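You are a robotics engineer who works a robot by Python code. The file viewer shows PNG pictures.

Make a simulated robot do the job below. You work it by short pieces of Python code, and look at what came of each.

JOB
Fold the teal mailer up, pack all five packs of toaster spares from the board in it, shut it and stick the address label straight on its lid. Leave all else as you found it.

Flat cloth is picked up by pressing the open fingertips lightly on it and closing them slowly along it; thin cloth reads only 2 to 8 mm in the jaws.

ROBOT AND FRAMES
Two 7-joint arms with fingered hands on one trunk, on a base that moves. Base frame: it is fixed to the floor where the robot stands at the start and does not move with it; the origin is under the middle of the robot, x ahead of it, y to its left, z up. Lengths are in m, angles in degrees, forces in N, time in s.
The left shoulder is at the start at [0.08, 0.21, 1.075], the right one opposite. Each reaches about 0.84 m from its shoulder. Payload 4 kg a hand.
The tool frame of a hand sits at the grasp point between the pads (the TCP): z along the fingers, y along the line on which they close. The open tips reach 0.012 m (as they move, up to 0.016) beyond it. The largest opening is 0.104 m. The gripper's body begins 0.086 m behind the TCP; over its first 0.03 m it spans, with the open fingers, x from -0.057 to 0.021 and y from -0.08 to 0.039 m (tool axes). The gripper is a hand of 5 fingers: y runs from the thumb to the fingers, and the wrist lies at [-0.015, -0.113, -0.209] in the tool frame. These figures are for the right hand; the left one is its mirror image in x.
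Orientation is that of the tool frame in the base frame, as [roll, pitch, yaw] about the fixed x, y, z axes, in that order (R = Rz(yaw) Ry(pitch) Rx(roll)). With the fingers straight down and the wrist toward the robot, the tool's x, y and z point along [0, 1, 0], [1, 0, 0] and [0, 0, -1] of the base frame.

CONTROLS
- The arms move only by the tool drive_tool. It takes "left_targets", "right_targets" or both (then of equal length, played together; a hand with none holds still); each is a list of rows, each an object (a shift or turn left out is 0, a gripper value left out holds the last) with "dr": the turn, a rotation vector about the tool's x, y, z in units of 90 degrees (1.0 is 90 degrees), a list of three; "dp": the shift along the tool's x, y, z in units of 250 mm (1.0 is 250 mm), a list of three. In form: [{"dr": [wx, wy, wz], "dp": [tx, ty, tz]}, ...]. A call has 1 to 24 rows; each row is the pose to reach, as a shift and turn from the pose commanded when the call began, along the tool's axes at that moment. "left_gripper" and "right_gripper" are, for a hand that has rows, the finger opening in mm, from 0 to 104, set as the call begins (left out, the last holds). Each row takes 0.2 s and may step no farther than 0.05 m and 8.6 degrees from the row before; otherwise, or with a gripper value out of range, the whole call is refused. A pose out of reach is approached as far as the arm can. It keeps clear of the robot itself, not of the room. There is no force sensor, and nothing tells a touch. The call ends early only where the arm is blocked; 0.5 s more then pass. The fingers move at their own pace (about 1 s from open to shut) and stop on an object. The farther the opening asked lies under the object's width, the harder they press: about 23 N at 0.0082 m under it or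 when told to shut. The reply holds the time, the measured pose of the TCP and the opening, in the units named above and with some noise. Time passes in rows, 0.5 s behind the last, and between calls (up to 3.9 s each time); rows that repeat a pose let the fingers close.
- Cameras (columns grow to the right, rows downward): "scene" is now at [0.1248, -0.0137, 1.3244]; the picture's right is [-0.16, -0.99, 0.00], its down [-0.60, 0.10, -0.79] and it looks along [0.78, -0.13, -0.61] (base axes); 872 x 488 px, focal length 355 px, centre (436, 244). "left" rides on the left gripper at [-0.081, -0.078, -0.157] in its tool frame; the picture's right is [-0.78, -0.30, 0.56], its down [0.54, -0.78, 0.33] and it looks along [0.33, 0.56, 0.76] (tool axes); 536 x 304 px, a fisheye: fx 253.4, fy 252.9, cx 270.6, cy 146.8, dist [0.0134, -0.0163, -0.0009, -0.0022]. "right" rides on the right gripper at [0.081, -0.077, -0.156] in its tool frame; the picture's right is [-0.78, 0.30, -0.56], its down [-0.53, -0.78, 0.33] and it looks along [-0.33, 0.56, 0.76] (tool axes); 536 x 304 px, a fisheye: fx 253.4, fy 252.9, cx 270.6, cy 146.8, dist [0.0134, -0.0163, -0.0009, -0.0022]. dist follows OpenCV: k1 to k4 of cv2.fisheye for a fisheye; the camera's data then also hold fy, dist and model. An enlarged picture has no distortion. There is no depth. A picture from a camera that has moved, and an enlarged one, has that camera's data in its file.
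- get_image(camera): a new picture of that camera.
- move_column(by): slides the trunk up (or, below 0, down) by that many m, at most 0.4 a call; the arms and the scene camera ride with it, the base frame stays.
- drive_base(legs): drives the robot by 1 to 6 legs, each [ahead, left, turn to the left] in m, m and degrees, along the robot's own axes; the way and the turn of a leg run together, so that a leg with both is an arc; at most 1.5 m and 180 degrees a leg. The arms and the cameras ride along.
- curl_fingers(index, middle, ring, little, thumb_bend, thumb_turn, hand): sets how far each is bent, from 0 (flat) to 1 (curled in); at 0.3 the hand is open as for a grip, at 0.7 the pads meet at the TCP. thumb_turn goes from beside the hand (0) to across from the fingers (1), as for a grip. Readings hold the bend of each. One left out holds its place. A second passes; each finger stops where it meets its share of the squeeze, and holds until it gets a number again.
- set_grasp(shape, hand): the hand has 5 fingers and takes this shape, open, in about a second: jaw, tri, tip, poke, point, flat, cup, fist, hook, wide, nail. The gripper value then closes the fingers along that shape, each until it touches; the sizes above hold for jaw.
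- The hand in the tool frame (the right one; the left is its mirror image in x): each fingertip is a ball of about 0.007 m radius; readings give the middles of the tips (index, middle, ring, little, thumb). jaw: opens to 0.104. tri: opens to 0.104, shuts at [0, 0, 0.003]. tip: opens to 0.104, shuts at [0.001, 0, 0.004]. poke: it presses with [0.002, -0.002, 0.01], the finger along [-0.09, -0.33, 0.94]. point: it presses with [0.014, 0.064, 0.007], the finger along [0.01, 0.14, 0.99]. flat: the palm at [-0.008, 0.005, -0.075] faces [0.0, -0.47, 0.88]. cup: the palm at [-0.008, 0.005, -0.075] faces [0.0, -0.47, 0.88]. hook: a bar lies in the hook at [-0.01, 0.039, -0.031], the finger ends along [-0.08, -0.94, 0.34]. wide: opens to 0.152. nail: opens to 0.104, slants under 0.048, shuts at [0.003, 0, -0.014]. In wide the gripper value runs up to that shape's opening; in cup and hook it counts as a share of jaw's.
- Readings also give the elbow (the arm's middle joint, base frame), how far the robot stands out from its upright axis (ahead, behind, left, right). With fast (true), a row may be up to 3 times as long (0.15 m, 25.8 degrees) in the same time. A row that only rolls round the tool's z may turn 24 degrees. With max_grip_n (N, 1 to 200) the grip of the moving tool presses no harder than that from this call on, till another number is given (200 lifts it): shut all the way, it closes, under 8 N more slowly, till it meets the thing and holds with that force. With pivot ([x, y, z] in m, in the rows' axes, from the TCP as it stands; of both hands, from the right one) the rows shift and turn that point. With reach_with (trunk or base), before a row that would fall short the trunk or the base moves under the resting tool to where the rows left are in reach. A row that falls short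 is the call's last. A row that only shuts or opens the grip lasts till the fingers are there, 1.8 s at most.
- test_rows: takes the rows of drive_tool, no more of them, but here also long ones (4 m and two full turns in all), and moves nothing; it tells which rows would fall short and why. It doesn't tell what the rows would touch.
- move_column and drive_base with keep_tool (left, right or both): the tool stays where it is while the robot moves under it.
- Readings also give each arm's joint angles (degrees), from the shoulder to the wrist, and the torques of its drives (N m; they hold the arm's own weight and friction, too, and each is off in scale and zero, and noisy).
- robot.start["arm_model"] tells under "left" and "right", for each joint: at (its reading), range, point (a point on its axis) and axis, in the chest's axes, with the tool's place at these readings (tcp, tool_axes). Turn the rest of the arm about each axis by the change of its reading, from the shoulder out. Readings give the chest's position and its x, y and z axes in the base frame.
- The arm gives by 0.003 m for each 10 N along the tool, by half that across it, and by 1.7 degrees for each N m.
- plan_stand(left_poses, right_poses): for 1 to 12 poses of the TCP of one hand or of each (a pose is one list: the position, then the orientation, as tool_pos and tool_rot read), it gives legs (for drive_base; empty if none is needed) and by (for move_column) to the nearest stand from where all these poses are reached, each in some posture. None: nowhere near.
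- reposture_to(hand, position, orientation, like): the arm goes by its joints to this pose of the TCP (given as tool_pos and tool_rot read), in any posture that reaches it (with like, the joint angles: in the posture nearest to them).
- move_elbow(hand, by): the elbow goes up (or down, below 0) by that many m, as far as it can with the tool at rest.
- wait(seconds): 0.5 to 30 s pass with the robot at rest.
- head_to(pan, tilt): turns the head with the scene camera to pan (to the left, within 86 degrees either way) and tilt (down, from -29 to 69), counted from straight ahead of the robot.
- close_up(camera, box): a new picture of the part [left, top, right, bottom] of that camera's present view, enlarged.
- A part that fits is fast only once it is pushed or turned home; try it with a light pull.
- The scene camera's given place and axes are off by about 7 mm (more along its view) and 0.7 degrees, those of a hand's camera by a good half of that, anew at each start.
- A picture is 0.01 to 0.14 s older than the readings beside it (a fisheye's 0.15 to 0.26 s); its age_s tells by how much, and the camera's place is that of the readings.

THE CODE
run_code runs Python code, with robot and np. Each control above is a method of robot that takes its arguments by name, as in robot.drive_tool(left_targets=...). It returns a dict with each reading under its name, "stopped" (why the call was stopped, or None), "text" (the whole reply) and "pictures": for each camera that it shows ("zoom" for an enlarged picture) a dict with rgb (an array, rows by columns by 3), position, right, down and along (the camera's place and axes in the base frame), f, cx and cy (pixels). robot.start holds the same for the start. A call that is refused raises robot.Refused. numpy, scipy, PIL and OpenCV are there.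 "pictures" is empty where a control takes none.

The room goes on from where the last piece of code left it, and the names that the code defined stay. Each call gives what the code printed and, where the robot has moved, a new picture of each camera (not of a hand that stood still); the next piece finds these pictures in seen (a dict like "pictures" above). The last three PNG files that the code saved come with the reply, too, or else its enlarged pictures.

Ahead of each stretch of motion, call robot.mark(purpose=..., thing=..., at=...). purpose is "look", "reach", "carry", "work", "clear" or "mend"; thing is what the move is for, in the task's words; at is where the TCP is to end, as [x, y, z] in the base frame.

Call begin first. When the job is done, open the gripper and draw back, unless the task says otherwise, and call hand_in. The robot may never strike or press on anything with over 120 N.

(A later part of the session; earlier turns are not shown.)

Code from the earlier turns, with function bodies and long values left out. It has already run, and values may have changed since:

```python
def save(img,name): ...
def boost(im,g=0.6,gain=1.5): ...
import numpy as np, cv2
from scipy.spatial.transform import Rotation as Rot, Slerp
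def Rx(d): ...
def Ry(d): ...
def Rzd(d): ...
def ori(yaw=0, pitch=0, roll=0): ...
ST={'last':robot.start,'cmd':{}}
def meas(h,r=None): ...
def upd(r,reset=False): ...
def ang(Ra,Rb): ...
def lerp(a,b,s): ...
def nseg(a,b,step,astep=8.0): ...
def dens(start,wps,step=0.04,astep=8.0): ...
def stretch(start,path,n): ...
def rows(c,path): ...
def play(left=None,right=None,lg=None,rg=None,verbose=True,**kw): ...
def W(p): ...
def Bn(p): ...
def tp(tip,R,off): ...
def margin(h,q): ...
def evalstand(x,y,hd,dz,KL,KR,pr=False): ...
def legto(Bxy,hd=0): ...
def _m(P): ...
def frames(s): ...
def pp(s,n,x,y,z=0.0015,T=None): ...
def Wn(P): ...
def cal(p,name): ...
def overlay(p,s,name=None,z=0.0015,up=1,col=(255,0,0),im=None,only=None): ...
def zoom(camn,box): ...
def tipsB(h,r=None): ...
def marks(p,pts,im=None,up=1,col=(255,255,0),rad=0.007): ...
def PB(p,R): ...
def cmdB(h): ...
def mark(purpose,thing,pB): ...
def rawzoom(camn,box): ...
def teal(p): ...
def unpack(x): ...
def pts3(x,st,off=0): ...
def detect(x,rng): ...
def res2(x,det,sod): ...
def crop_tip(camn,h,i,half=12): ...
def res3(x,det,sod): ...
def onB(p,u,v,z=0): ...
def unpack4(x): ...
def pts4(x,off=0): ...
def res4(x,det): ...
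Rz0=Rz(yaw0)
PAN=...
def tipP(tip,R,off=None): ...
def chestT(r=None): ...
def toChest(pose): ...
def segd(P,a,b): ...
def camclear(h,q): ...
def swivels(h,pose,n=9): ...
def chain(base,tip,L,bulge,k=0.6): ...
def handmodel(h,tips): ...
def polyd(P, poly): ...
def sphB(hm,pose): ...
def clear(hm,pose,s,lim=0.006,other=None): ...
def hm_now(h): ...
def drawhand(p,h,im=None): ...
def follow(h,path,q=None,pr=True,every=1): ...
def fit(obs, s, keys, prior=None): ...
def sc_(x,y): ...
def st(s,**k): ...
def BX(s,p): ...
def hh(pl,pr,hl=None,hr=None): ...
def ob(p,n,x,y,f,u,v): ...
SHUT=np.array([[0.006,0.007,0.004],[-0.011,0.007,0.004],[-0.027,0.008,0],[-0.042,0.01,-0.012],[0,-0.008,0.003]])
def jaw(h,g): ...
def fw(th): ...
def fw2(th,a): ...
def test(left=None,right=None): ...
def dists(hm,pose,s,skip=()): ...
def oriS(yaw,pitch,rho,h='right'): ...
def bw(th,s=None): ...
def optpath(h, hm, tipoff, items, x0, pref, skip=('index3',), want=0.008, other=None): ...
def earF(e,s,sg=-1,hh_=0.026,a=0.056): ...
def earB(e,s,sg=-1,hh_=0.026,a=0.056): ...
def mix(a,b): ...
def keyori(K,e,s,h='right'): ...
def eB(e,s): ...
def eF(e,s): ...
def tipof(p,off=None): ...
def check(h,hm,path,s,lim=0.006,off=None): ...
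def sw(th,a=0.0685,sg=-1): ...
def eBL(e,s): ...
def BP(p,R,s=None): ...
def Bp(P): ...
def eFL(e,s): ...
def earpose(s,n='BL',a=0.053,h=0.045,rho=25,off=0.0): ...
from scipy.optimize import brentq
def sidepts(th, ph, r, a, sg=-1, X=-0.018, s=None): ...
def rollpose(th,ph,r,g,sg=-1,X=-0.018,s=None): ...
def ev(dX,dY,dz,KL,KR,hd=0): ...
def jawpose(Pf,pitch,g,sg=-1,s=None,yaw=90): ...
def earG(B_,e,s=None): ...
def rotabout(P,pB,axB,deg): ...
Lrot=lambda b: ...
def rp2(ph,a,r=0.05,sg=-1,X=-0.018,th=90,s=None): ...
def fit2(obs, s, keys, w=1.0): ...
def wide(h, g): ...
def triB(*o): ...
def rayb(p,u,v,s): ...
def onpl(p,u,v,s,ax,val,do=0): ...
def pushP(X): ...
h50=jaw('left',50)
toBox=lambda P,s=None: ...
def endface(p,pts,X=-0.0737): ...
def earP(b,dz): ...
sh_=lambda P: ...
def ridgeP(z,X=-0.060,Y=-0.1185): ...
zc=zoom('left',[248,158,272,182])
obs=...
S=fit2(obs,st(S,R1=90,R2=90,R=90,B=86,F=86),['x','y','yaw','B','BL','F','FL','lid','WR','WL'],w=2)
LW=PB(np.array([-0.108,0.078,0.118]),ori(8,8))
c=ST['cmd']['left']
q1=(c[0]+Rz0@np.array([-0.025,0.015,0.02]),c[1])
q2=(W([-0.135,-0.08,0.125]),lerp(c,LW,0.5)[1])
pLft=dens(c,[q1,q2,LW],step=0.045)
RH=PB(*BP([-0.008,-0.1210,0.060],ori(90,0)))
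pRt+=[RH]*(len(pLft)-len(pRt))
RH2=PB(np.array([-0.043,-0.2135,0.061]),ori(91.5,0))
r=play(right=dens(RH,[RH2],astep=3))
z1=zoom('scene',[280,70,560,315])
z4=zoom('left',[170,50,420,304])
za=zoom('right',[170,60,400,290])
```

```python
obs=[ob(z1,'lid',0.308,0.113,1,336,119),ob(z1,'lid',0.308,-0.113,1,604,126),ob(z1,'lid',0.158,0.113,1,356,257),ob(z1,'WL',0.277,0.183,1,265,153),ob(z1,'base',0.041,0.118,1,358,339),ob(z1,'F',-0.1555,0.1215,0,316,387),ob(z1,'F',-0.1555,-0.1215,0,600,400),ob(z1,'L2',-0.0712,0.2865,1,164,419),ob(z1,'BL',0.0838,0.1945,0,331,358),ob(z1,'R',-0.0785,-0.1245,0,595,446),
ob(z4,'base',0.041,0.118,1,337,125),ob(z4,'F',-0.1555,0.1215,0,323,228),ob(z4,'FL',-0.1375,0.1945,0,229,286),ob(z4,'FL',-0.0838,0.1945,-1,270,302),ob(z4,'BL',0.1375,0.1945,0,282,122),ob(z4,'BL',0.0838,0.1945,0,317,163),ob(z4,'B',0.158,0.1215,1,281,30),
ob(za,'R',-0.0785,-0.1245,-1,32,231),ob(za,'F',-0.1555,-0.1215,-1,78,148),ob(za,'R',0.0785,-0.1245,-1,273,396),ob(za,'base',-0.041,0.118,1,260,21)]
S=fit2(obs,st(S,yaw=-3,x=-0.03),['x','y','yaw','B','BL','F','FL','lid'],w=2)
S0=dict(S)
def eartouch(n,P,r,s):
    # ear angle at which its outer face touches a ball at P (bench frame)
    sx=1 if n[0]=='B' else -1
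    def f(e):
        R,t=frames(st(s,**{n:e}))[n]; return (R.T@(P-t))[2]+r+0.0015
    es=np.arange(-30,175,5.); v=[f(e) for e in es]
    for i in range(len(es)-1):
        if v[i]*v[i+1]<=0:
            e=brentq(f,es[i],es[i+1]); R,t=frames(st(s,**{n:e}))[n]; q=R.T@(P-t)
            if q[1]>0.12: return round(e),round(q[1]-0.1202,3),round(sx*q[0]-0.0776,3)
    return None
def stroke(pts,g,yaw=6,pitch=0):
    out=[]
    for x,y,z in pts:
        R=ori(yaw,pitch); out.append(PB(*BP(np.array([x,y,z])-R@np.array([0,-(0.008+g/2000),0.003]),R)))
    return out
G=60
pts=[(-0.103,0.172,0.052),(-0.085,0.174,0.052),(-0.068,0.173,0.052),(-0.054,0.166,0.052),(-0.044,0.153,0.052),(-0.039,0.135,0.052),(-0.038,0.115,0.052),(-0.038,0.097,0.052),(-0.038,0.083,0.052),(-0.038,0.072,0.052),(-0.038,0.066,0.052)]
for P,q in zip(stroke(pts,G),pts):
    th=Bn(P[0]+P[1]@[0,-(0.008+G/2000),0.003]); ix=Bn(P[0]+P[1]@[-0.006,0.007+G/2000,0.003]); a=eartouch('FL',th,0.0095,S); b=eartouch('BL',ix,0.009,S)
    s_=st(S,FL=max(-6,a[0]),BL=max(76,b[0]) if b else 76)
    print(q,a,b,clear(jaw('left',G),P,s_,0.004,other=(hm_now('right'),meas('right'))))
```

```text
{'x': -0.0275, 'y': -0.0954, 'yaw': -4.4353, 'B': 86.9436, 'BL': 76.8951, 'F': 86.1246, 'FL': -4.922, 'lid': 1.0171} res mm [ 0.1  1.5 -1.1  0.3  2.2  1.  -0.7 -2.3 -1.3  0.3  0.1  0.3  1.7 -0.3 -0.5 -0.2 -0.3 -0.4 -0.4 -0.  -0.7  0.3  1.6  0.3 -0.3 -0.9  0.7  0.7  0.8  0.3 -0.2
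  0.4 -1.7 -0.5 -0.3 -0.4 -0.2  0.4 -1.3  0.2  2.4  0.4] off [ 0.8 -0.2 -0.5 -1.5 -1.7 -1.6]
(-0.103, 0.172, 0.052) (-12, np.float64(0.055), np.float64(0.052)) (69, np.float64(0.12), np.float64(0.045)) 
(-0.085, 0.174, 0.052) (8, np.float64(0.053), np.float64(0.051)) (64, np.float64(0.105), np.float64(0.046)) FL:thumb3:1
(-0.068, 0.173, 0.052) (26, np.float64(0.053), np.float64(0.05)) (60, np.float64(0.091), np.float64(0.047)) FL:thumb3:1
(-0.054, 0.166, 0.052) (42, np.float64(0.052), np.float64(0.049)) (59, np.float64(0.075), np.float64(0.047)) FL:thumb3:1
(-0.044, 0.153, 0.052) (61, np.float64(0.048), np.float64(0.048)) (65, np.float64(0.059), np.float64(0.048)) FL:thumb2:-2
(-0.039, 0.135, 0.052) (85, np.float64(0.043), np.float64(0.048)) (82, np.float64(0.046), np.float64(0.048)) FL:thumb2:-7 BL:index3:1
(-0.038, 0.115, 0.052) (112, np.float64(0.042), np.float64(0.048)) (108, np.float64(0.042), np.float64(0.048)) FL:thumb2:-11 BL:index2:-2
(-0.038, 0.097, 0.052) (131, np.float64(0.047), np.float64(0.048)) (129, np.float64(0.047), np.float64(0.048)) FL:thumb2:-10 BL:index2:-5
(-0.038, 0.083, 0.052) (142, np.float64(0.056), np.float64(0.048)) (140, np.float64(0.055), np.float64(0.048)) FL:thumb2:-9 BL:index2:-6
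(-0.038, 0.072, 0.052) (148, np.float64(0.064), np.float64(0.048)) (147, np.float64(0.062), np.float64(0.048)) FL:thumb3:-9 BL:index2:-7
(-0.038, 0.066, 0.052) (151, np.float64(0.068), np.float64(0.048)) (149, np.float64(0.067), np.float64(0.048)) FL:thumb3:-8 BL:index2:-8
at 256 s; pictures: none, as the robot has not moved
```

```python
G=58; zz=0.057
pts=[(-0.104,0.172,zz),(-0.085,0.174,zz),(-0.068,0.173,zz),(-0.054,0.167,zz),(-0.044,0.155,zz),(-0.039,0.138,zz),(-0.037,0.118,zz),(-0.037,0.099,zz),(-0.037,0.087,zz),(-0.037,0.079,zz)]
ps_=stroke(pts,G); pre=stroke([(-0.108,0.172,0.09)],G)[0]
pA=dens(ST['cmd']['left'],[pre,ps_[0]],step=0.03); check('left',jaw('left',G),pA,S,0.004,off=False)
_=follow('left',pA+ps_[1:],every=4)
RH3=(RH2[0]+np.array([0,0,-0.009]),RH2[1])
mark('reach','left ears of the mailer',Bp(ps_[0])[0])
r=play(left=pA,right=[RH3]*len(pA),lg=G)
mark('work','left ears of the mailer',Bp(ps_[-1])[0])
r=play(left=ps_[1:])
print(np.round(r['left_fingertips'],4),r['left_joint torques'])
z1=zoom('scene',[280,150,560,315]); save(boost(z1['rgb']),'a.png')
z4=zoom('left',[170,50,420,304]); save(boost(z4['rgb'],0.6,1.4),'b.png')
za=zoom('right',[240,0,400,140]); save(boost(za['rgb'],0.5,1.8),'c.png')
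```

```text
0 [ 47.  58. -68. 117.  32. -97.  49.] e0 cam0.116 elbow [-0.35  0.31  0.15]
4 [ 51.  73. -85. 105.  44. -77.  55.] e0 cam0.116 elbow [-0.34  0.34  0.22]
8 [ 40.  78. -87.  94.  47. -74.  59.] e0 cam0.116 elbow [-0.29  0.31  0.24]
12 [ 30.  81. -89.  92.  47. -76.  68.] e0 cam0.116 elbow [-0.26  0.27  0.26]
left err mm (bench axes) [ 1.5 -0.9  0.8] deg 0.2 gap 0.0561 q [45.0, 47.5, -63.6, 109.4, 26.5, -93.6, 36.2]
right err mm (bench axes) [-0.2 -0.5  8.8] deg 0.4 gap 0.003 q [33.6, 75.3, -75.4, 65.5, 103.7, -79.5, -64.3]
left err mm (bench axes) [0.9 0.2 1.3] deg 0.2 gap 0.0567 q [22.2, 55.5, -60.2, 91.6, 23.5, -90.8, 46.3]
[[-0.0058  0.0359  0.0042]
 [ 0.0107  0.0357  0.0033]
 [ 0.0277  0.0363  0.0001]
 [ 0.042   0.0393 -0.0121]
 [-0.0014 -0.0358  0.0027]] [0.1, 10.84, 3.65, 4.76, -0.57, 0.65, 0.25]
at 260 s; pictures: scene, left, a.png, b.png, c.png
```

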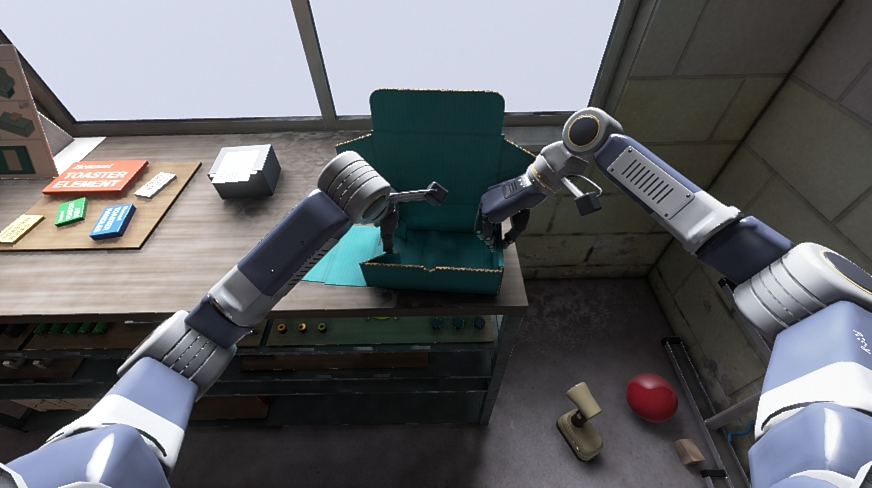

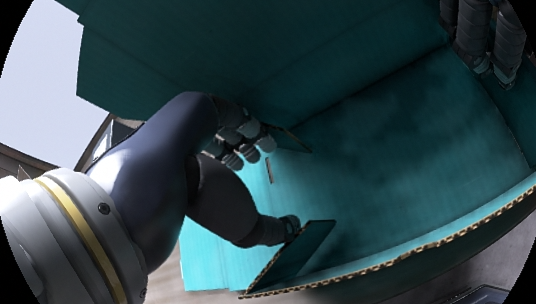

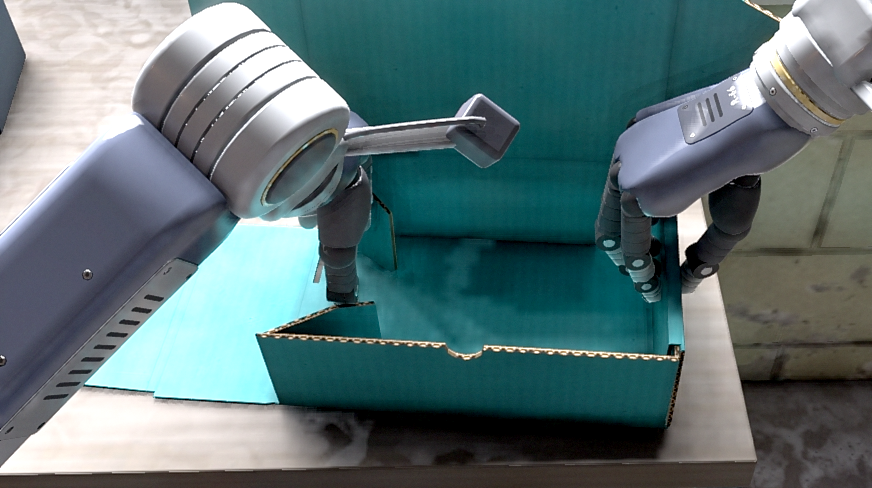

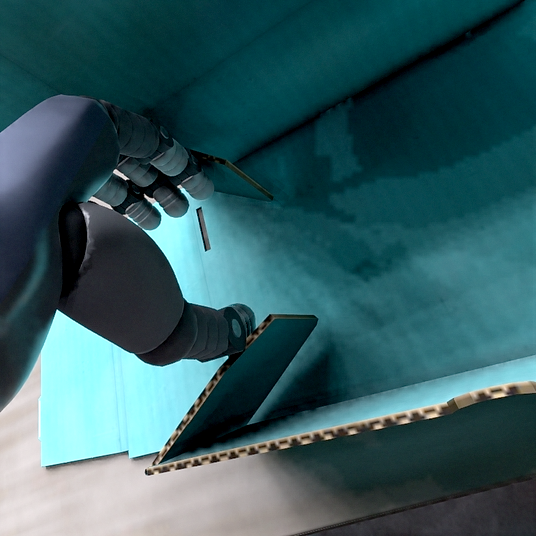

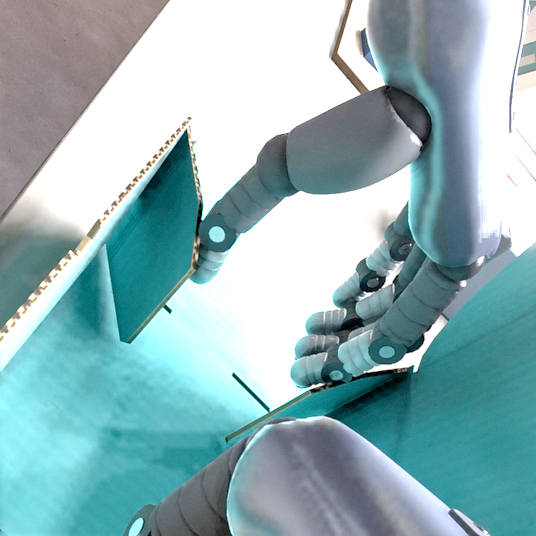

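```python
obs=[ob(z1,'F',-0.1555,0.1215,0,257,335),ob(z1,'F',-0.1555,-0.1215,0,678,357),ob(z1,'L2',-0.0712,0.2865,1,85,386),ob(z1,'R',-0.0785,-0.1245,0,670,426),ob(z1,'FL',-0.1375,0.1945,0,374,303),ob(z1,'BL',0.1375,0.1945,0,392,213),ob(z1,'BL',0.0838,0.1945,0,395,268),
ob(z4,'base',0.041,0.118,1,204,229),ob(z4,'F',-0.1555,0.1215,0,147,471),ob(z4,'FL',-0.1375,0.1945,0,270,317),ob(z4,'FL',-0.0838,0.1945,0,316,319),ob(z4,'BL',0.1375,0.1945,0,227,162),ob(z4,'BL',0.0838,0.1945,0,272,198),ob(z4,'L2',-0.0712,0.2865,1,42,466)]
S3=fit2(obs,st(S,FL=140,BL=140),['x','y','yaw','BL','F','FL'],w=2)
```

```text
{'x': -0.018, 'y': -0.1007, 'yaw': -5.2457, 'BL': 141.5193, 'F': 84.5408, 'FL': 145.4856} res mm [  6.4   1.2   4.8   1.5 -25.5  -5.4   3.2  -0.8   5.1  -0.5   2.    0.4   3.8   1.8  -0.5  -1.    2.1  -0.1   0.4  -0.4  -1.   -1.8  -2.    0.9  -0.7   1.5
   1.6  -1.9] off [0.6 5.3 0.  7.6]
at 260 s; pictures: none, as the robot has not moved
```

```python
S3=fit2([o for i,o in enumerate(obs) if i!=2],st(S,FL=140,BL=140),['x','y','yaw','BL','F','FL'],w=2)
S=st(S3,FL=85,BL=85)
back=stroke([(-0.037,0.095,zz),(-0.037,0.112,zz),(-0.037,0.128,zz),(-0.037,0.146,zz+0.002)],G)
LP=jawpose(np.array([-0.004,0.315,0.092]),54,70,sg=1,yaw=62)
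q1=(W(BX(S,[-0.012,0.22,0.075])),lerp(back[-1],LP,0.3)[1])
pP=back+dens(back[-1],[q1,LP],step=0.04); check('left',jaw('left',70),pP[3:],S,0.008,off=False); _=follow('left',pP,every=3); print(np.round(Bn(LP[0]),3))
mark('reach','left side flap of the mailer',Bp(LP)[0])
r=play(left=back)
r=play(left=pP[4:],lg=70)
z1=zoom('scene',[280,150,560,315]); save(boost(z1['rgb']),'a.png')
za=zoom('right',[240,0,400,140]); save(boost(za['rgb'],0.5,1.8),'c.png')
zb=zoom('scene',[335,195,425,285]); save(boost(zb['rgb']),'b.png')
```

```text
{'x': -0.026, 'y': -0.0966, 'yaw': -5.4349, 'BL': 143.6159, 'F': 86.2611, 'FL': 145.6711} res mm [ 0.7 -0.3  0.7  0.7 -0.9  0.7  0.1 -0.6 -1.2 -0.9  0.6  0.6 -0.8  0.1  0.7 -0.   0.6 -0.1 -0.1  0.2 -1.1 -0.7  0.4  0.1  0.1  0.2] off [-0.2 -0.3  0.7  0.4]
left 0 [-0.012  0.053  0.062] FL:thumb2:5
0 [ 27.  58. -64.  91.  28. -88.  46.] e0 cam0.116 elbow [-0.29  0.24  0.14]
3 [ 38.  65. -74.  92.  38. -80.  47.] e0 cam0.116 elbow [-0.31  0.29  0.18]
6 [ 59.  60. -75.  98.  50. -59.  21.] e0 cam0.116 elbow [-0.39  0.34  0.16]
9 [ 68.  49. -66.  89.  81. -54. -29.] e0 cam0.116 elbow [-0.44  0.32  0.11]
12 [ 61.  46. -46.  64. 106. -74. -71.] e0 cam0.092 elbow [-0.42  0.3   0.09]
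15 [  44.   64.  -35.   11.  119. -104. -107.] e0 cam0.051 elbow [-0.33  0.3   0.16]
[-0.011  0.243  0.06 ]
left err mm (bench axes) [ 0.4 -0.5  0. ] deg 0.2 gap 0.0582 q [32.3, 54.7, -59.2, 92.9, 28.0, -87.5, 36.8]
left err mm (bench axes) [-0.4  0.6  1.1] deg 0.2 gap 0.069 q [45.5, 62.1, -35.0, 15.4, 119.0, -103.2, -105.2]
at 265 s; pictures: scene, left, a.png, c.png, b.png
```

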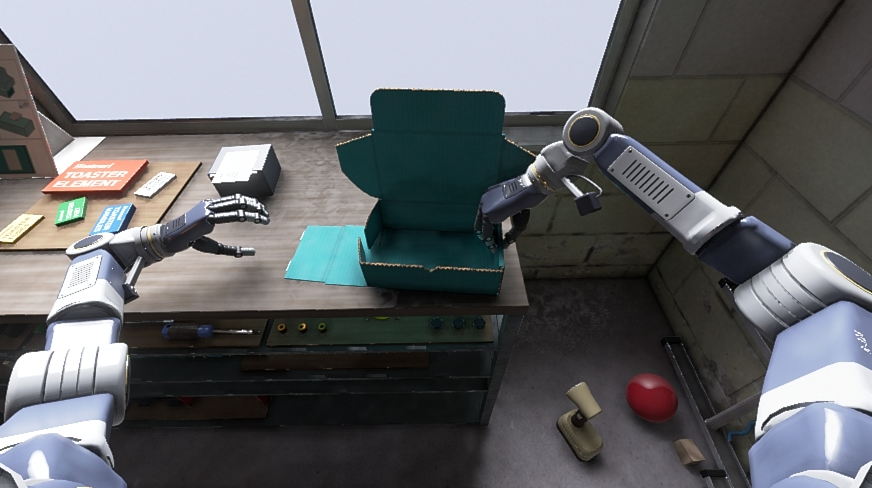

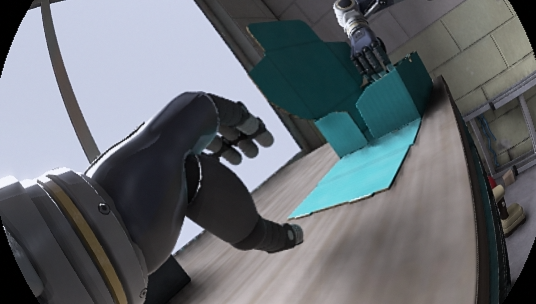

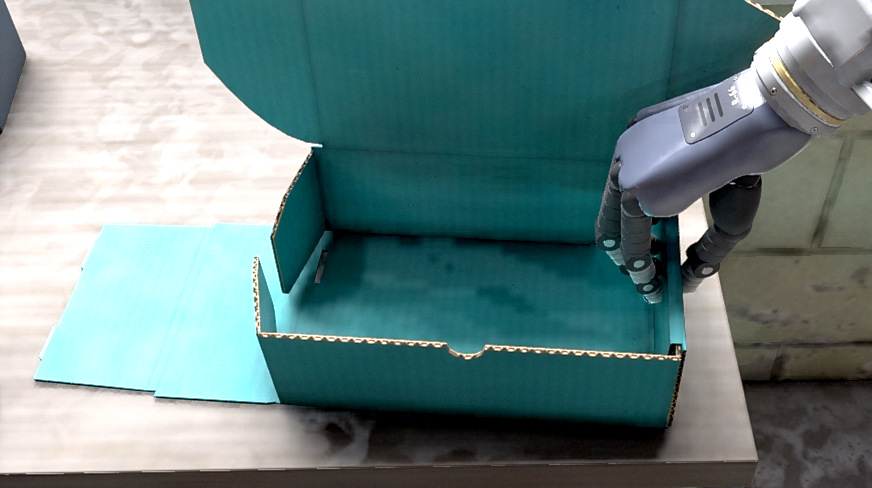

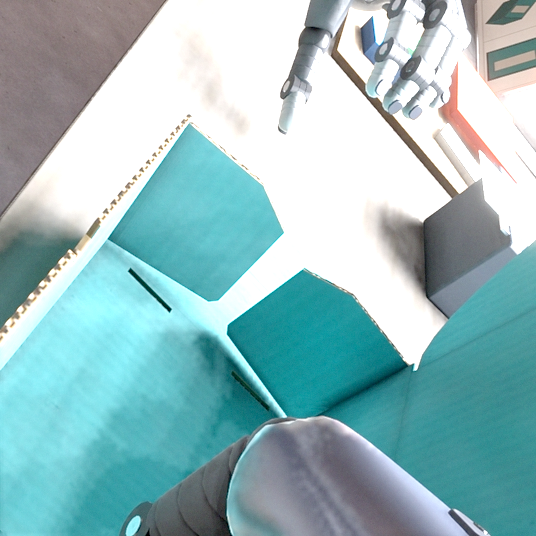

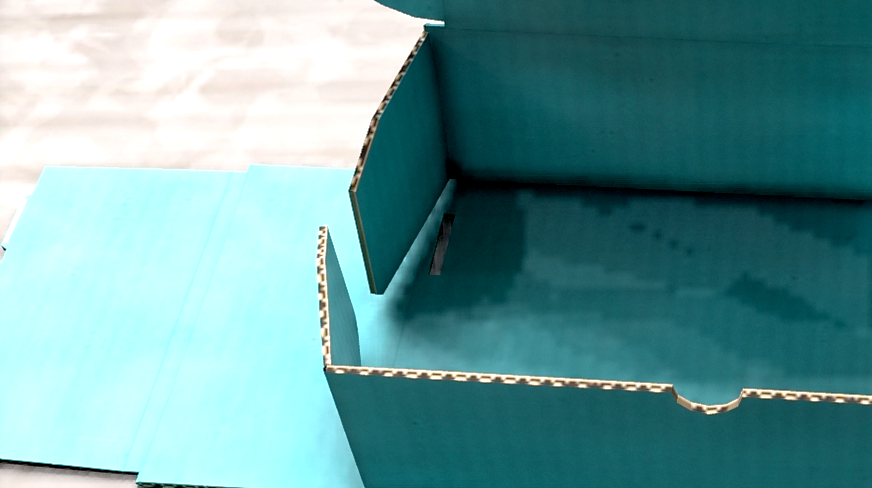

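```python
z4=zoom('left',[280,70,440,230]); save(boost(z4['rgb'],0.6,1.4),'c.png')
obs=[ob(z1,'F',-0.1555,0.1215,0,258,335),ob(z1,'F',-0.1555,-0.1215,0,678,357),ob(z1,'L2',-0.0712,0.2865,1,34,379),ob(z1,'L2',0.0712,0.2865,1,104,225),ob(z1,'R',-0.0785,-0.1245,0,670,426),
ob(zb,'FL',-0.1375,0.1945,0,323,228),ob(zb,'BL',0.1375,0.1945,0,353,191),ob(zb,'BL',0.0838,0.1945,0,374,293),ob(zb,'base',0.041,0.118,1,443,244),ob(zb,'F',-0.1555,0.1215,0,327,369),ob(zb,'B',0.158,0.1215,1,425,28),
ob(za,'FL',-0.1375,0.1945,1,283,233),ob(za,'FL',-0.0838,0.1945,1,219,299),ob(za,'BL',0.1375,0.1945,1,304,270),ob(za,'BL',0.0838,0.1945,1,229,325),ob(za,'base',-0.041,0.118,1,150,290),ob(za,'B',0.158,0.1215,1,413,366),ob(za,'F',-0.1555,0.1215,0,189,117)]
S=fit2(obs,st(S,FL=76,BL=76),['x','y','yaw','BL','F','FL','B'],w=2)
for n,sx in (('FL',-1),('BL',1)):
    c=toBox(pp(S,n,sx*(0.0776+0.0019),0.1202+0.069,-0.0015)); print(n,c.round(4),'contact angle',np.degrees(np.arctan2(c[2]-0.0015,c[1]-0.1231)-np.arcsin(0.0015/np.hypot(c[2]-0.0015,c[1]-0.1231))))
```

```text
{'x': -0.0252, 'y': -0.0956, 'yaw': -5.17, 'BL': 77.4095, 'F': 85.5535, 'FL': 73.5307, 'B': 87.9669} res mm [-0.   0.4  0.7  0.6  0.3 -0.2  0.  -0.7 -0.9 -0.2 -0.2  1.2 -0.7 -0.1 -0.1  0.3 -0.  -0.8  0.7  0.9  0.1 -1.6 -0.5 -0.1 -2.1  0.6 -0.   0.7 -0.3  1.   1.
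 -0.3  1.6 -1.9 -0.   0.4] off [-0.1  0.   0.8  0.2  0.6 -0.9]
FL [-0.0122  0.1412  0.0085] contact angle 16.638166265413155
BL [0.0107 0.1367 0.0057] contact angle 11.327152167006576
at 265 s; pictures: c.png
```

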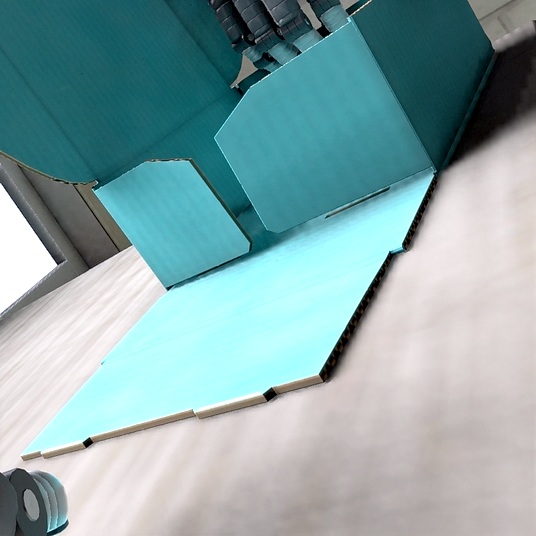

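```python
RE=PB(*BP([-0.021,0.1215,0.043],ori(90,18)))
print(clear(jaw('right',72),RE,S,0.012)); print(clear(jaw('right',3),RE,st(S,FL=90,BL=90),0.008))
print([np.round(toBox(Bn(RE[0]+RE[1]@t)),3) for t in SHUT])
c=ST['cmd']['right']; q0=(c[0]+np.array([0,0,0.009]),c[1]); q1=(c[0]+Rz0@np.array([-0.003,0.004,0.055]),c[1]); q2=PB(*BP([-0.021,0.10,0.122],ori(90,14))); q3=PB(*BP([-0.021,0.123,0.095],ori(90,18)))
pRt=dens(c,[(*q0,0.01),q1,q2,q3,(*RE,0.027)],step=0.045); check('right',jaw('right',72),pRt,S,0.008,off=False); _=follow('right',pRt,every=3)
piv=BX(S,[0,-0.1246,0.0]); axX=Rzd(S['yaw'])@np.array([1.,0,0])
tilt=lambda P,t: rotabout(P,piv,axX,t)
def Stilt(t,**k):
    c=piv+Rot.from_rotvec(axX*np.radians(t)).as_matrix()@(np.array([S['x'],S['y'],0.0015])-piv); return st(S,x=c[0],y=c[1],z=c[2]-0.0015,rx=t,**k)
_=follow('right',[tilt(RE,t) for t in (9,18)],q=_[-1]); print(np.round(Bn(tilt(RE,18)[0]),3)); print(clear(hm_now('left'),meas('left'),Stilt(14),0.04))
test(right=pRt+[tilt(RE,18)])
```

```text
FL:thumb3:-3 BL:little3:-1
[array([-0.027,  0.129,  0.041]), array([-0.01 ,  0.129,  0.041]), array([0.006, 0.129, 0.045]), array([0.021, 0.127, 0.058]), array([-0.021,  0.115,  0.038])]
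0 [ 33.  76. -76.  65. 105. -79. -64.] e0 cam0.089 elbow [-0.28 -0.49  0.23]
3 [ 29.  80. -74.  67. 108. -77. -57.] e0 cam0.095 elbow [-0.26 -0.47  0.25]
6 [ 15.  76. -69.  64. 101. -67. -46.] e0 cam0.109 elbow [-0.23 -0.4   0.23]
9 [  7.  67. -64.  58.  97. -58. -51.] e0 cam0.112 elbow [-0.24 -0.36  0.18]
10 [  6.  64. -64.  56.  96. -57. -54.] e0 cam0.111 elbow [-0.25 -0.36  0.17]
0 [ 10.  60. -58.  61.  99. -58. -58.] e0 cam0.110 elbow [-0.26 -0.37  0.15]
1 [ 13.  56. -51.  65. 102. -60. -62.] e0 cam0.108 elbow [-0.28 -0.38  0.13]
[-0.037  0.002  0.117]
L2:index3:33 bench:thumb3:16
every row is in reach
right fingertips at the last pose, as now bent (base frame): [[0.655, -0.012, 0.879], [0.673, -0.007, 0.881], [0.688, -0.003, 0.882], [0.705, -0.004, 0.892], [0.668, -0.024, 0.869]]
at 265 s; pictures: scene
```

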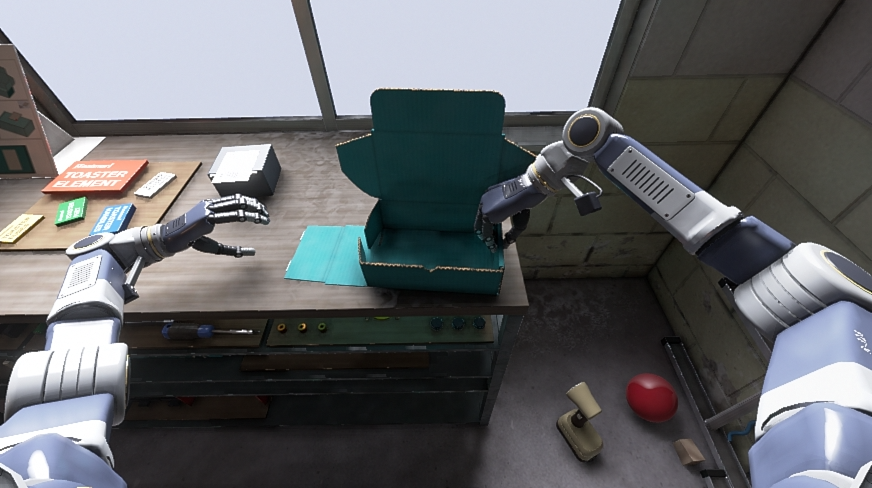

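```python
RE=PB(*BP([-0.022,0.1195,0.043],ori(90,18)))
pRt=dens(c,[(*q0,0.01),q1,q2,q3,(*RE,0.027)],step=0.045)
mark('reach','left ears of the mailer',Bp(RE)[0])
r=play(right=pRt,rg=74)
za=zoom('right',[150,30,400,280]); save(boost(za['rgb'],0.5,1.8),'c.png')
zb=zoom('scene',[335,195,425,285]); save(boost(zb['rgb']),'a.png')
print([np.round(toBox(t),4) for t in tipsB('right')])
```

```text
right err mm (bench axes) [ 1.4 -2.   0.8] deg 0.3 gap 0.0738 q [8.9, 67.0, -71.4, 57.8, 102.6, -53.2, -54.7]
[array([-0.0266,  0.1609,  0.0538]), array([-0.0087,  0.1601,  0.0536]), array([0.0062, 0.161 , 0.0577]), array([0.022 , 0.1536, 0.0689]), array([-0.0202,  0.0754,  0.0274])]
at 268 s; pictures: scene, right, c.png, a.png
```

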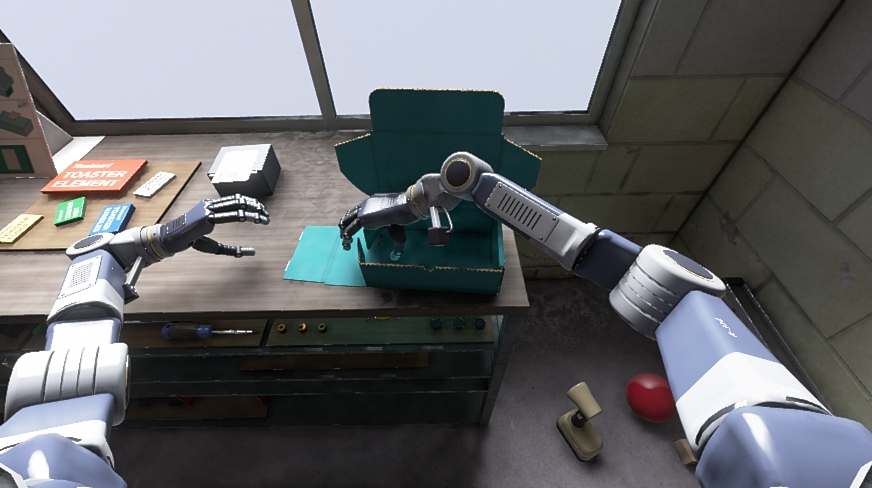

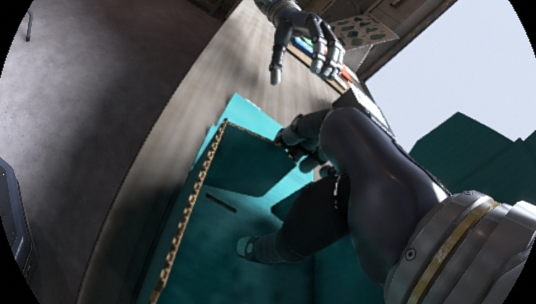

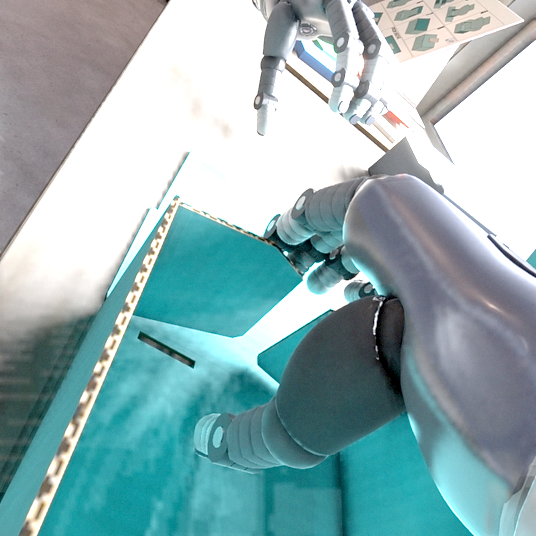

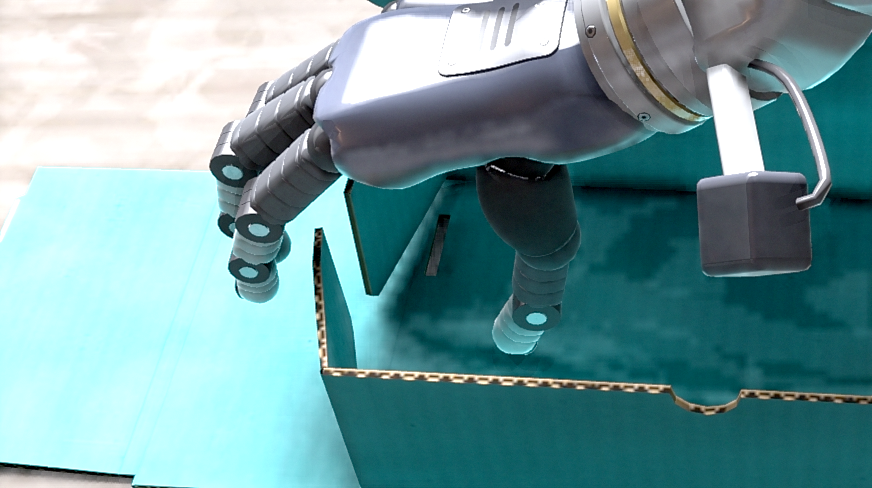

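```python
S=st(S,y=S['y']+0.0015)
RE=PB(*BP([-0.0225,0.1195,0.039],ori(90,18)))
mark('work','left ears of the mailer',Bp(RE)[0])
r=play(right=[RE],rg=30)
r=play(right=[RE],rg=0)
print(np.round(r['right_fingertips'],4))
za=zoom('right',[150,30,400,280]); save(boost(za['rgb'],0.5,1.8),'c.png')
zb=zoom('scene',[335,195,425,285]); save(boost(zb['rgb']),'a.png')
z4=zoom('left',[300,70,440,210]); save(boost(z4['rgb'],0.6,1.4),'b.png')
```

```text
right err mm (bench axes) [0.3 0.6 1.1] deg 0.3 gap 0.0401 q [8.6, 66.6, -71.5, 57.7, 102.3, -52.8, -54.8]
right err mm (bench axes) [ 1.3 -1.6  1.2] deg 0.3 gap 0.0124 q [8.7, 66.6, -71.4, 57.8, 102.4, -52.9, -54.9]
[[ 0.005   0.0091  0.003 ]
 [-0.0114  0.0123  0.0028]
 [-0.0274  0.0089 -0.0006]
 [-0.0421  0.011  -0.012 ]
 [ 0.0017 -0.0021 -0.0018]]
at 270 s; pictures: scene, right, c.png, a.png, b.png
```

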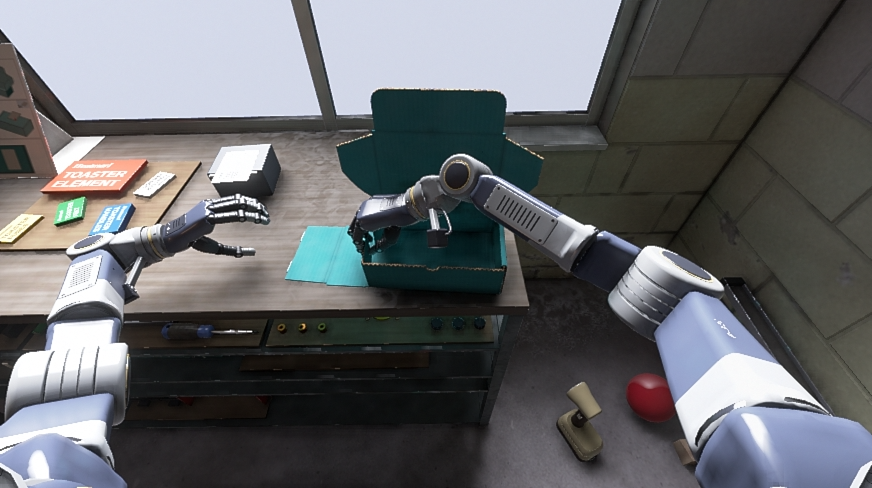

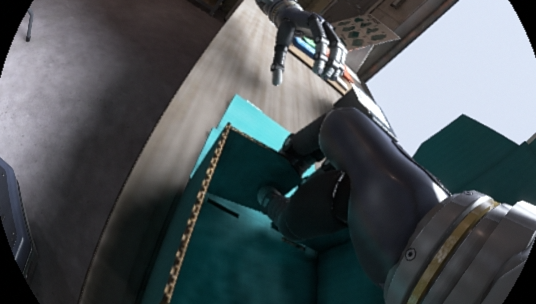

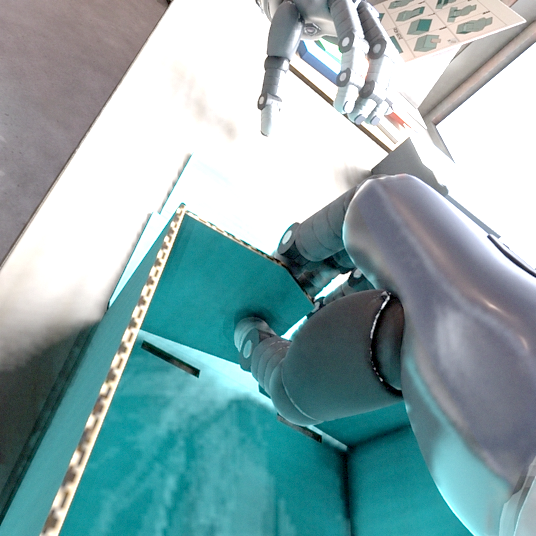

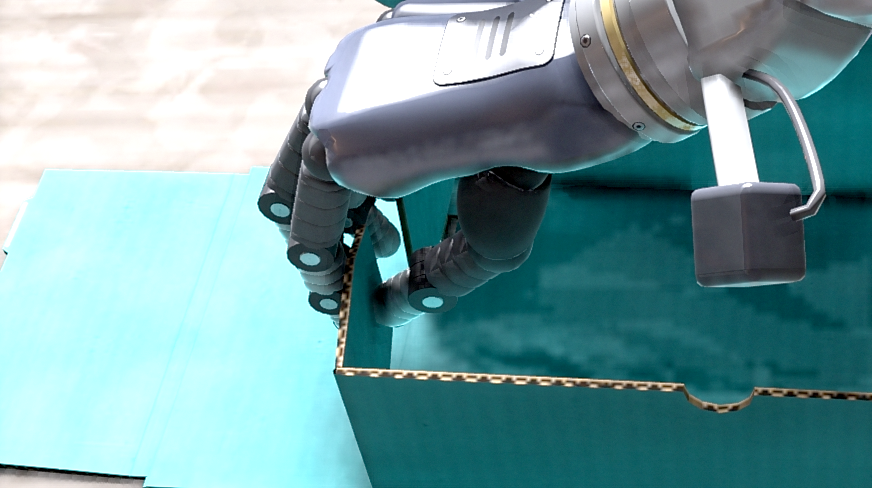

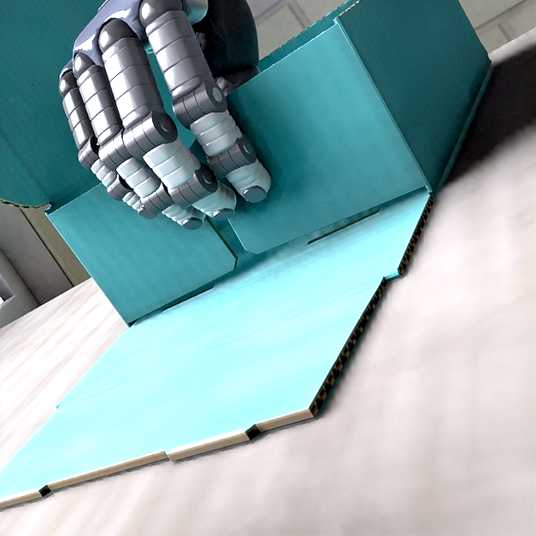

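```python
S=st(S,y=-0.098,FL=89,BL=90); piv=BX(S,[0,-0.1246,0.0])
pT=[tilt(RE,t) for t in (3,7,11,15,18)]
mark('work','left end of the mailer, tilted up',Bp(pT[-1])[0])
r=play(right=pT)
print(np.round(r['right_fingertips'],4))
z1=zoom('scene',[230,60,570,315]); im=boost(z1['rgb']); overlay(z1,Stilt(18,L=-2),'a.png',im=np.ascontiguousarray(im).copy())
z4=zoom('left',[200,20,460,260]); save(boost(z4['rgb'],0.6,1.4),'b.png')
```

```text
right err mm (bench axes) [-0.1 -2.1  1.8] deg 0.3 gap 0.0055 q [17.6, 60.3, -61.7, 66.6, 111.2, -54.1, -63.4]
[[ 0.0052  0.009   0.0041]
 [-0.0111  0.0114  0.0042]
 [-0.0274  0.0054  0.0001]
 [-0.0433  0.0065 -0.0113]
 [ 0.0013 -0.0012 -0.0007]]
at 272 s; pictures: scene, right, a.png, b.png
```

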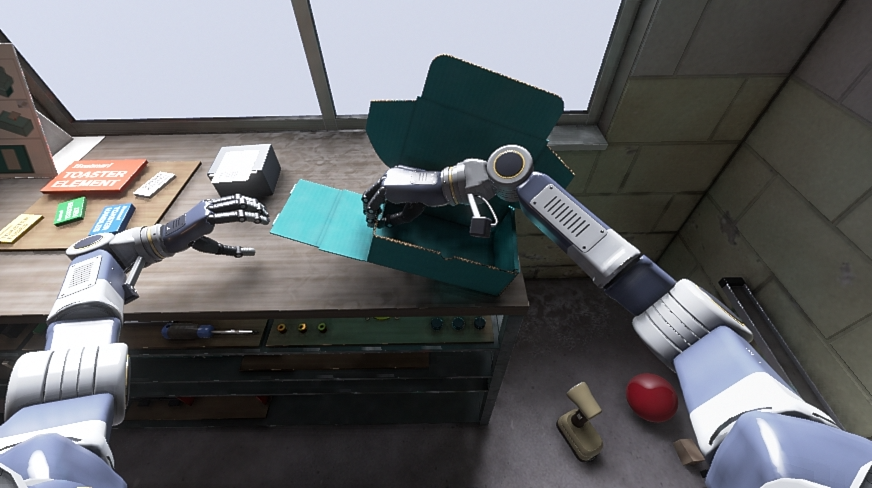

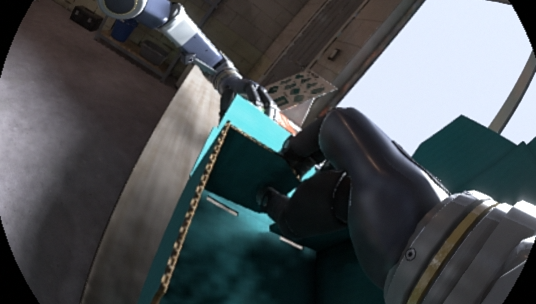

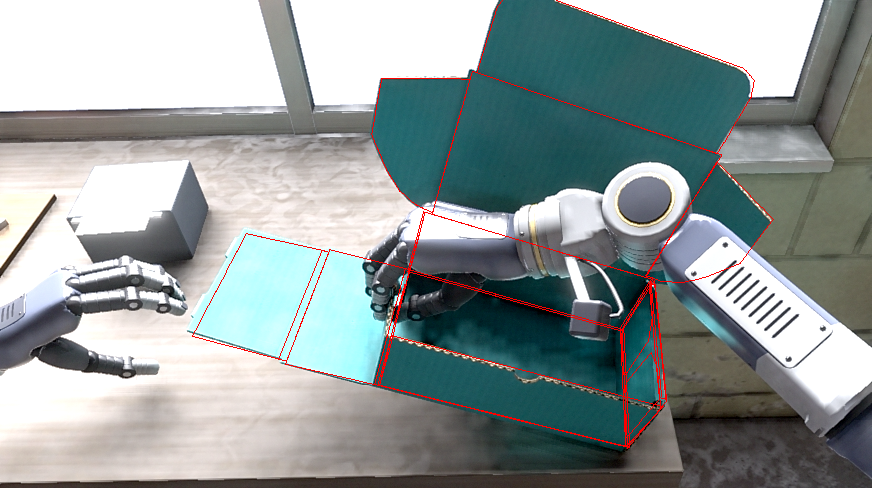

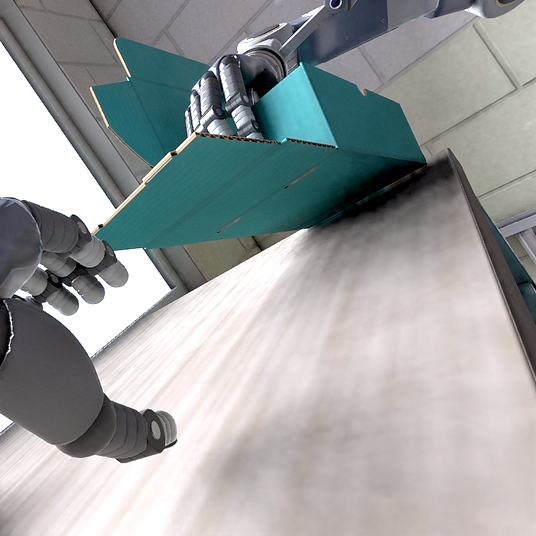

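```python
h70=jaw('left',70)
def flapangle(P,t):
    Q=sphB(h70,P); keep=np.array([n.startswith(('index','middle','ring')) for n in h70[2]])
    for th in np.arange(85,-6,-1.):
        ph=max(0,0.3*th); s_=Stilt(t,L=th,L1=ph/2,L2=ph/2); T=frames(s_); dm=1
        for n in ('L','L2'):
            R,tt=T[n]; q=(Q-tt)@R; d=np.hypot(polyd(q[:,:2],PAN[n][3]),q[:,2])-0.0015-h70[1]; i=np.argmin(d)
            if d[i]<dm: dm=d[i]; who=(n,h70[2][i],round(q[i,1]-0.1231,3))
        if dm<0: return th,who,s_
    return -3,None,Stilt(t,L=-3)
seq=[(18,0.285,0.088,54,62),(18,0.258,0.086,54,63),(18,0.243,0.086,54,64),(14,0.243,0.086,54,65),(10,0.240,0.087,54,66),(6,0.234,0.088,55,67),(3,0.228,0.089,55,68),(0,0.222,0.091,56,70),(-0.7,0.205,0.102,58,72),(-1,0.188,0.112,60,75)]
pLft=[jawpose(np.array([-0.004,y,z]),pi,70,sg=1,yaw=yw) for t,y,z,pi,yw in seq]; pRt=[tilt(RE,t) for t,*_ in seq]
hr=hm_now('right')
for P,PR,q in zip(pLft,pRt,seq):
    th,who,s_=flapangle(P,max(0,q[0])); print(q,th,who,'|',[x for x in clear(h70,P,s_,0.006).split() if 'bench' in x],'| R',clear(hr,PR,s_,0.01,other=(h70,P)))
_=follow('left',pLft,every=3); test(left=pLft)
```

```text
(18, 0.285, 0.088, 54, 62) -3 None | [] | R FL:thumb3:-9 BL:little3:-3
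(18, 0.258, 0.086, 54, 63) -4.0 ('L2', 'middle2', np.float64(0.166)) | [] | R FL:thumb3:-9 BL:little3:-3
(18, 0.243, 0.086, 54, 64) 1.0 ('L2', 'middle1', np.float64(0.167)) | [] | R FL:thumb3:-9 BL:little3:-3
(14, 0.243, 0.086, 54, 65) 9.0 ('L2', 'middle2', np.float64(0.159)) | [] | R FL:thumb3:-9 BL:little3:-3
(10, 0.24, 0.087, 54, 66) 19.0 ('L2', 'middle2', np.float64(0.161)) | [] | R FL:thumb3:-9 BL:little3:-3
(6, 0.234, 0.088, 55, 67) 28.0 ('L2', 'middle2', np.float64(0.163)) | [] | R FL:thumb3:-9 BL:little3:-3
(3, 0.228, 0.089, 55, 68) 35.0 ('L2', 'index2', np.float64(0.144)) | [] | R FL:thumb3:-9 BL:little3:-3
(0, 0.222, 0.091, 56, 70) 43.0 ('L2', 'middle2', np.float64(0.152)) | [] | R FL:thumb3:-9 BL:little3:-3 L:middle2:9
(-0.7, 0.205, 0.102, 58, 72) 49.0 ('L2', 'middle2', np.float64(0.15)) | [] | R FL:thumb3:-9 BL:little3:-2 L:middle2:0 L1:middle2:10
(-1, 0.188, 0.112, 60, 75) 57.0 ('L2', 'index3', np.float64(0.128)) | [] | R FL:thumb3:-8 BL:little3:-2 L:middle2:-8 L1:middle2:-1 L2:middle1:-0
0 [  48.   55.  -38.   29.  120.  -97. -100.] e0 cam0.055 elbow [-0.36  0.29  0.12]
3 [ 47.  52. -40.  36. 121. -94. -98.] e0 cam0.059 elbow [-0.36  0.28  0.11]
6 [ 45.  53. -41.  34. 123. -96. -99.] e0 cam0.057 elbow [-0.35  0.28  0.12]
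9 [  38.   54.  -39.   31.  126. -100.  -99.] e0 cam0.050 elbow [-0.33  0.26  0.12]
every row is in reach
left fingertips at the last pose, as now bent (base frame): [[0.641, 0.069, 0.872], [0.655, 0.079, 0.872], [0.666, 0.093, 0.874], [0.671, 0.11, 0.882], [0.619, 0.106, 0.799]]
at 272 s; pictures: scene
```

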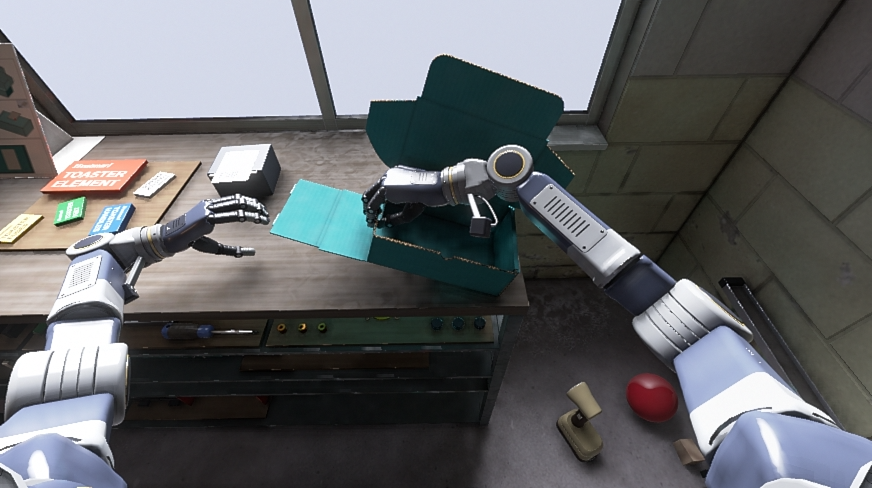

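```python
seq=[(18,0.285,0.088,54,62),(18,0.258,0.086,54,63),(18,0.243,0.086,54,64),(14,0.243,0.086,54,65),(10,0.240,0.087,54,66),(6,0.234,0.088,55,67),(3,0.228,0.089,55,68),(0,0.222,0.091,56,70),(-0.8,0.210,0.098,57,71),(-1,0.200,0.105,58,72)]
pLft=[jawpose(np.array([-0.004,y,z]),pi,70,sg=1,yaw=yw) for t,y,z,pi,yw in seq]; pRt=[tilt(RE,t) for t,*_ in seq]
mark('work','left side flap of the mailer',Bp(pLft[-1])[0])
r=play(left=pLft,right=pRt)
print(np.round(r['right_fingertips'],4),np.round(r['left_fingertips'],4))
z1=zoom('scene',[280,130,560,315]); im=boost(z1['rgb']); save(im,'c.png'); overlay(z1,st(S,L=51,L1=8,L2=8),'a.png',im=np.ascontiguousarray(im).copy())
z4=zoom('left',[200,40,460,280]); save(boost(z4['rgb'],0.6,1.4),'b.png')
```

```text
left err mm (bench axes) [-0.3  0.8  1. ] deg 0.4 gap 0.0689 q [40.7, 51.8, -35.8, 35.5, 121.6, -97.8, -97.0]
right err mm (bench axes) [ 0.6 -2.7  7.3] deg 0.5 gap 0.0052 q [8.7, 67.6, -72.7, 57.9, 102.8, -52.5, -53.9]
[[ 0.0123  0.0066  0.0033]
 [-0.0104  0.0107  0.0032]
 [-0.0274  0.0054  0.0001]
 [-0.0414  0.0057 -0.0116]
 [ 0.0028 -0.0026 -0.0007]] [[-0.0056  0.0398  0.0039]
 [ 0.011   0.043   0.0042]
 [ 0.0275  0.0423 -0.0003]
 [ 0.0437  0.0439 -0.0136]
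 [ 0.     -0.0438  0.0031]]
at 274 s; pictures: scene, right, left, c.png, a.png, b.png
```

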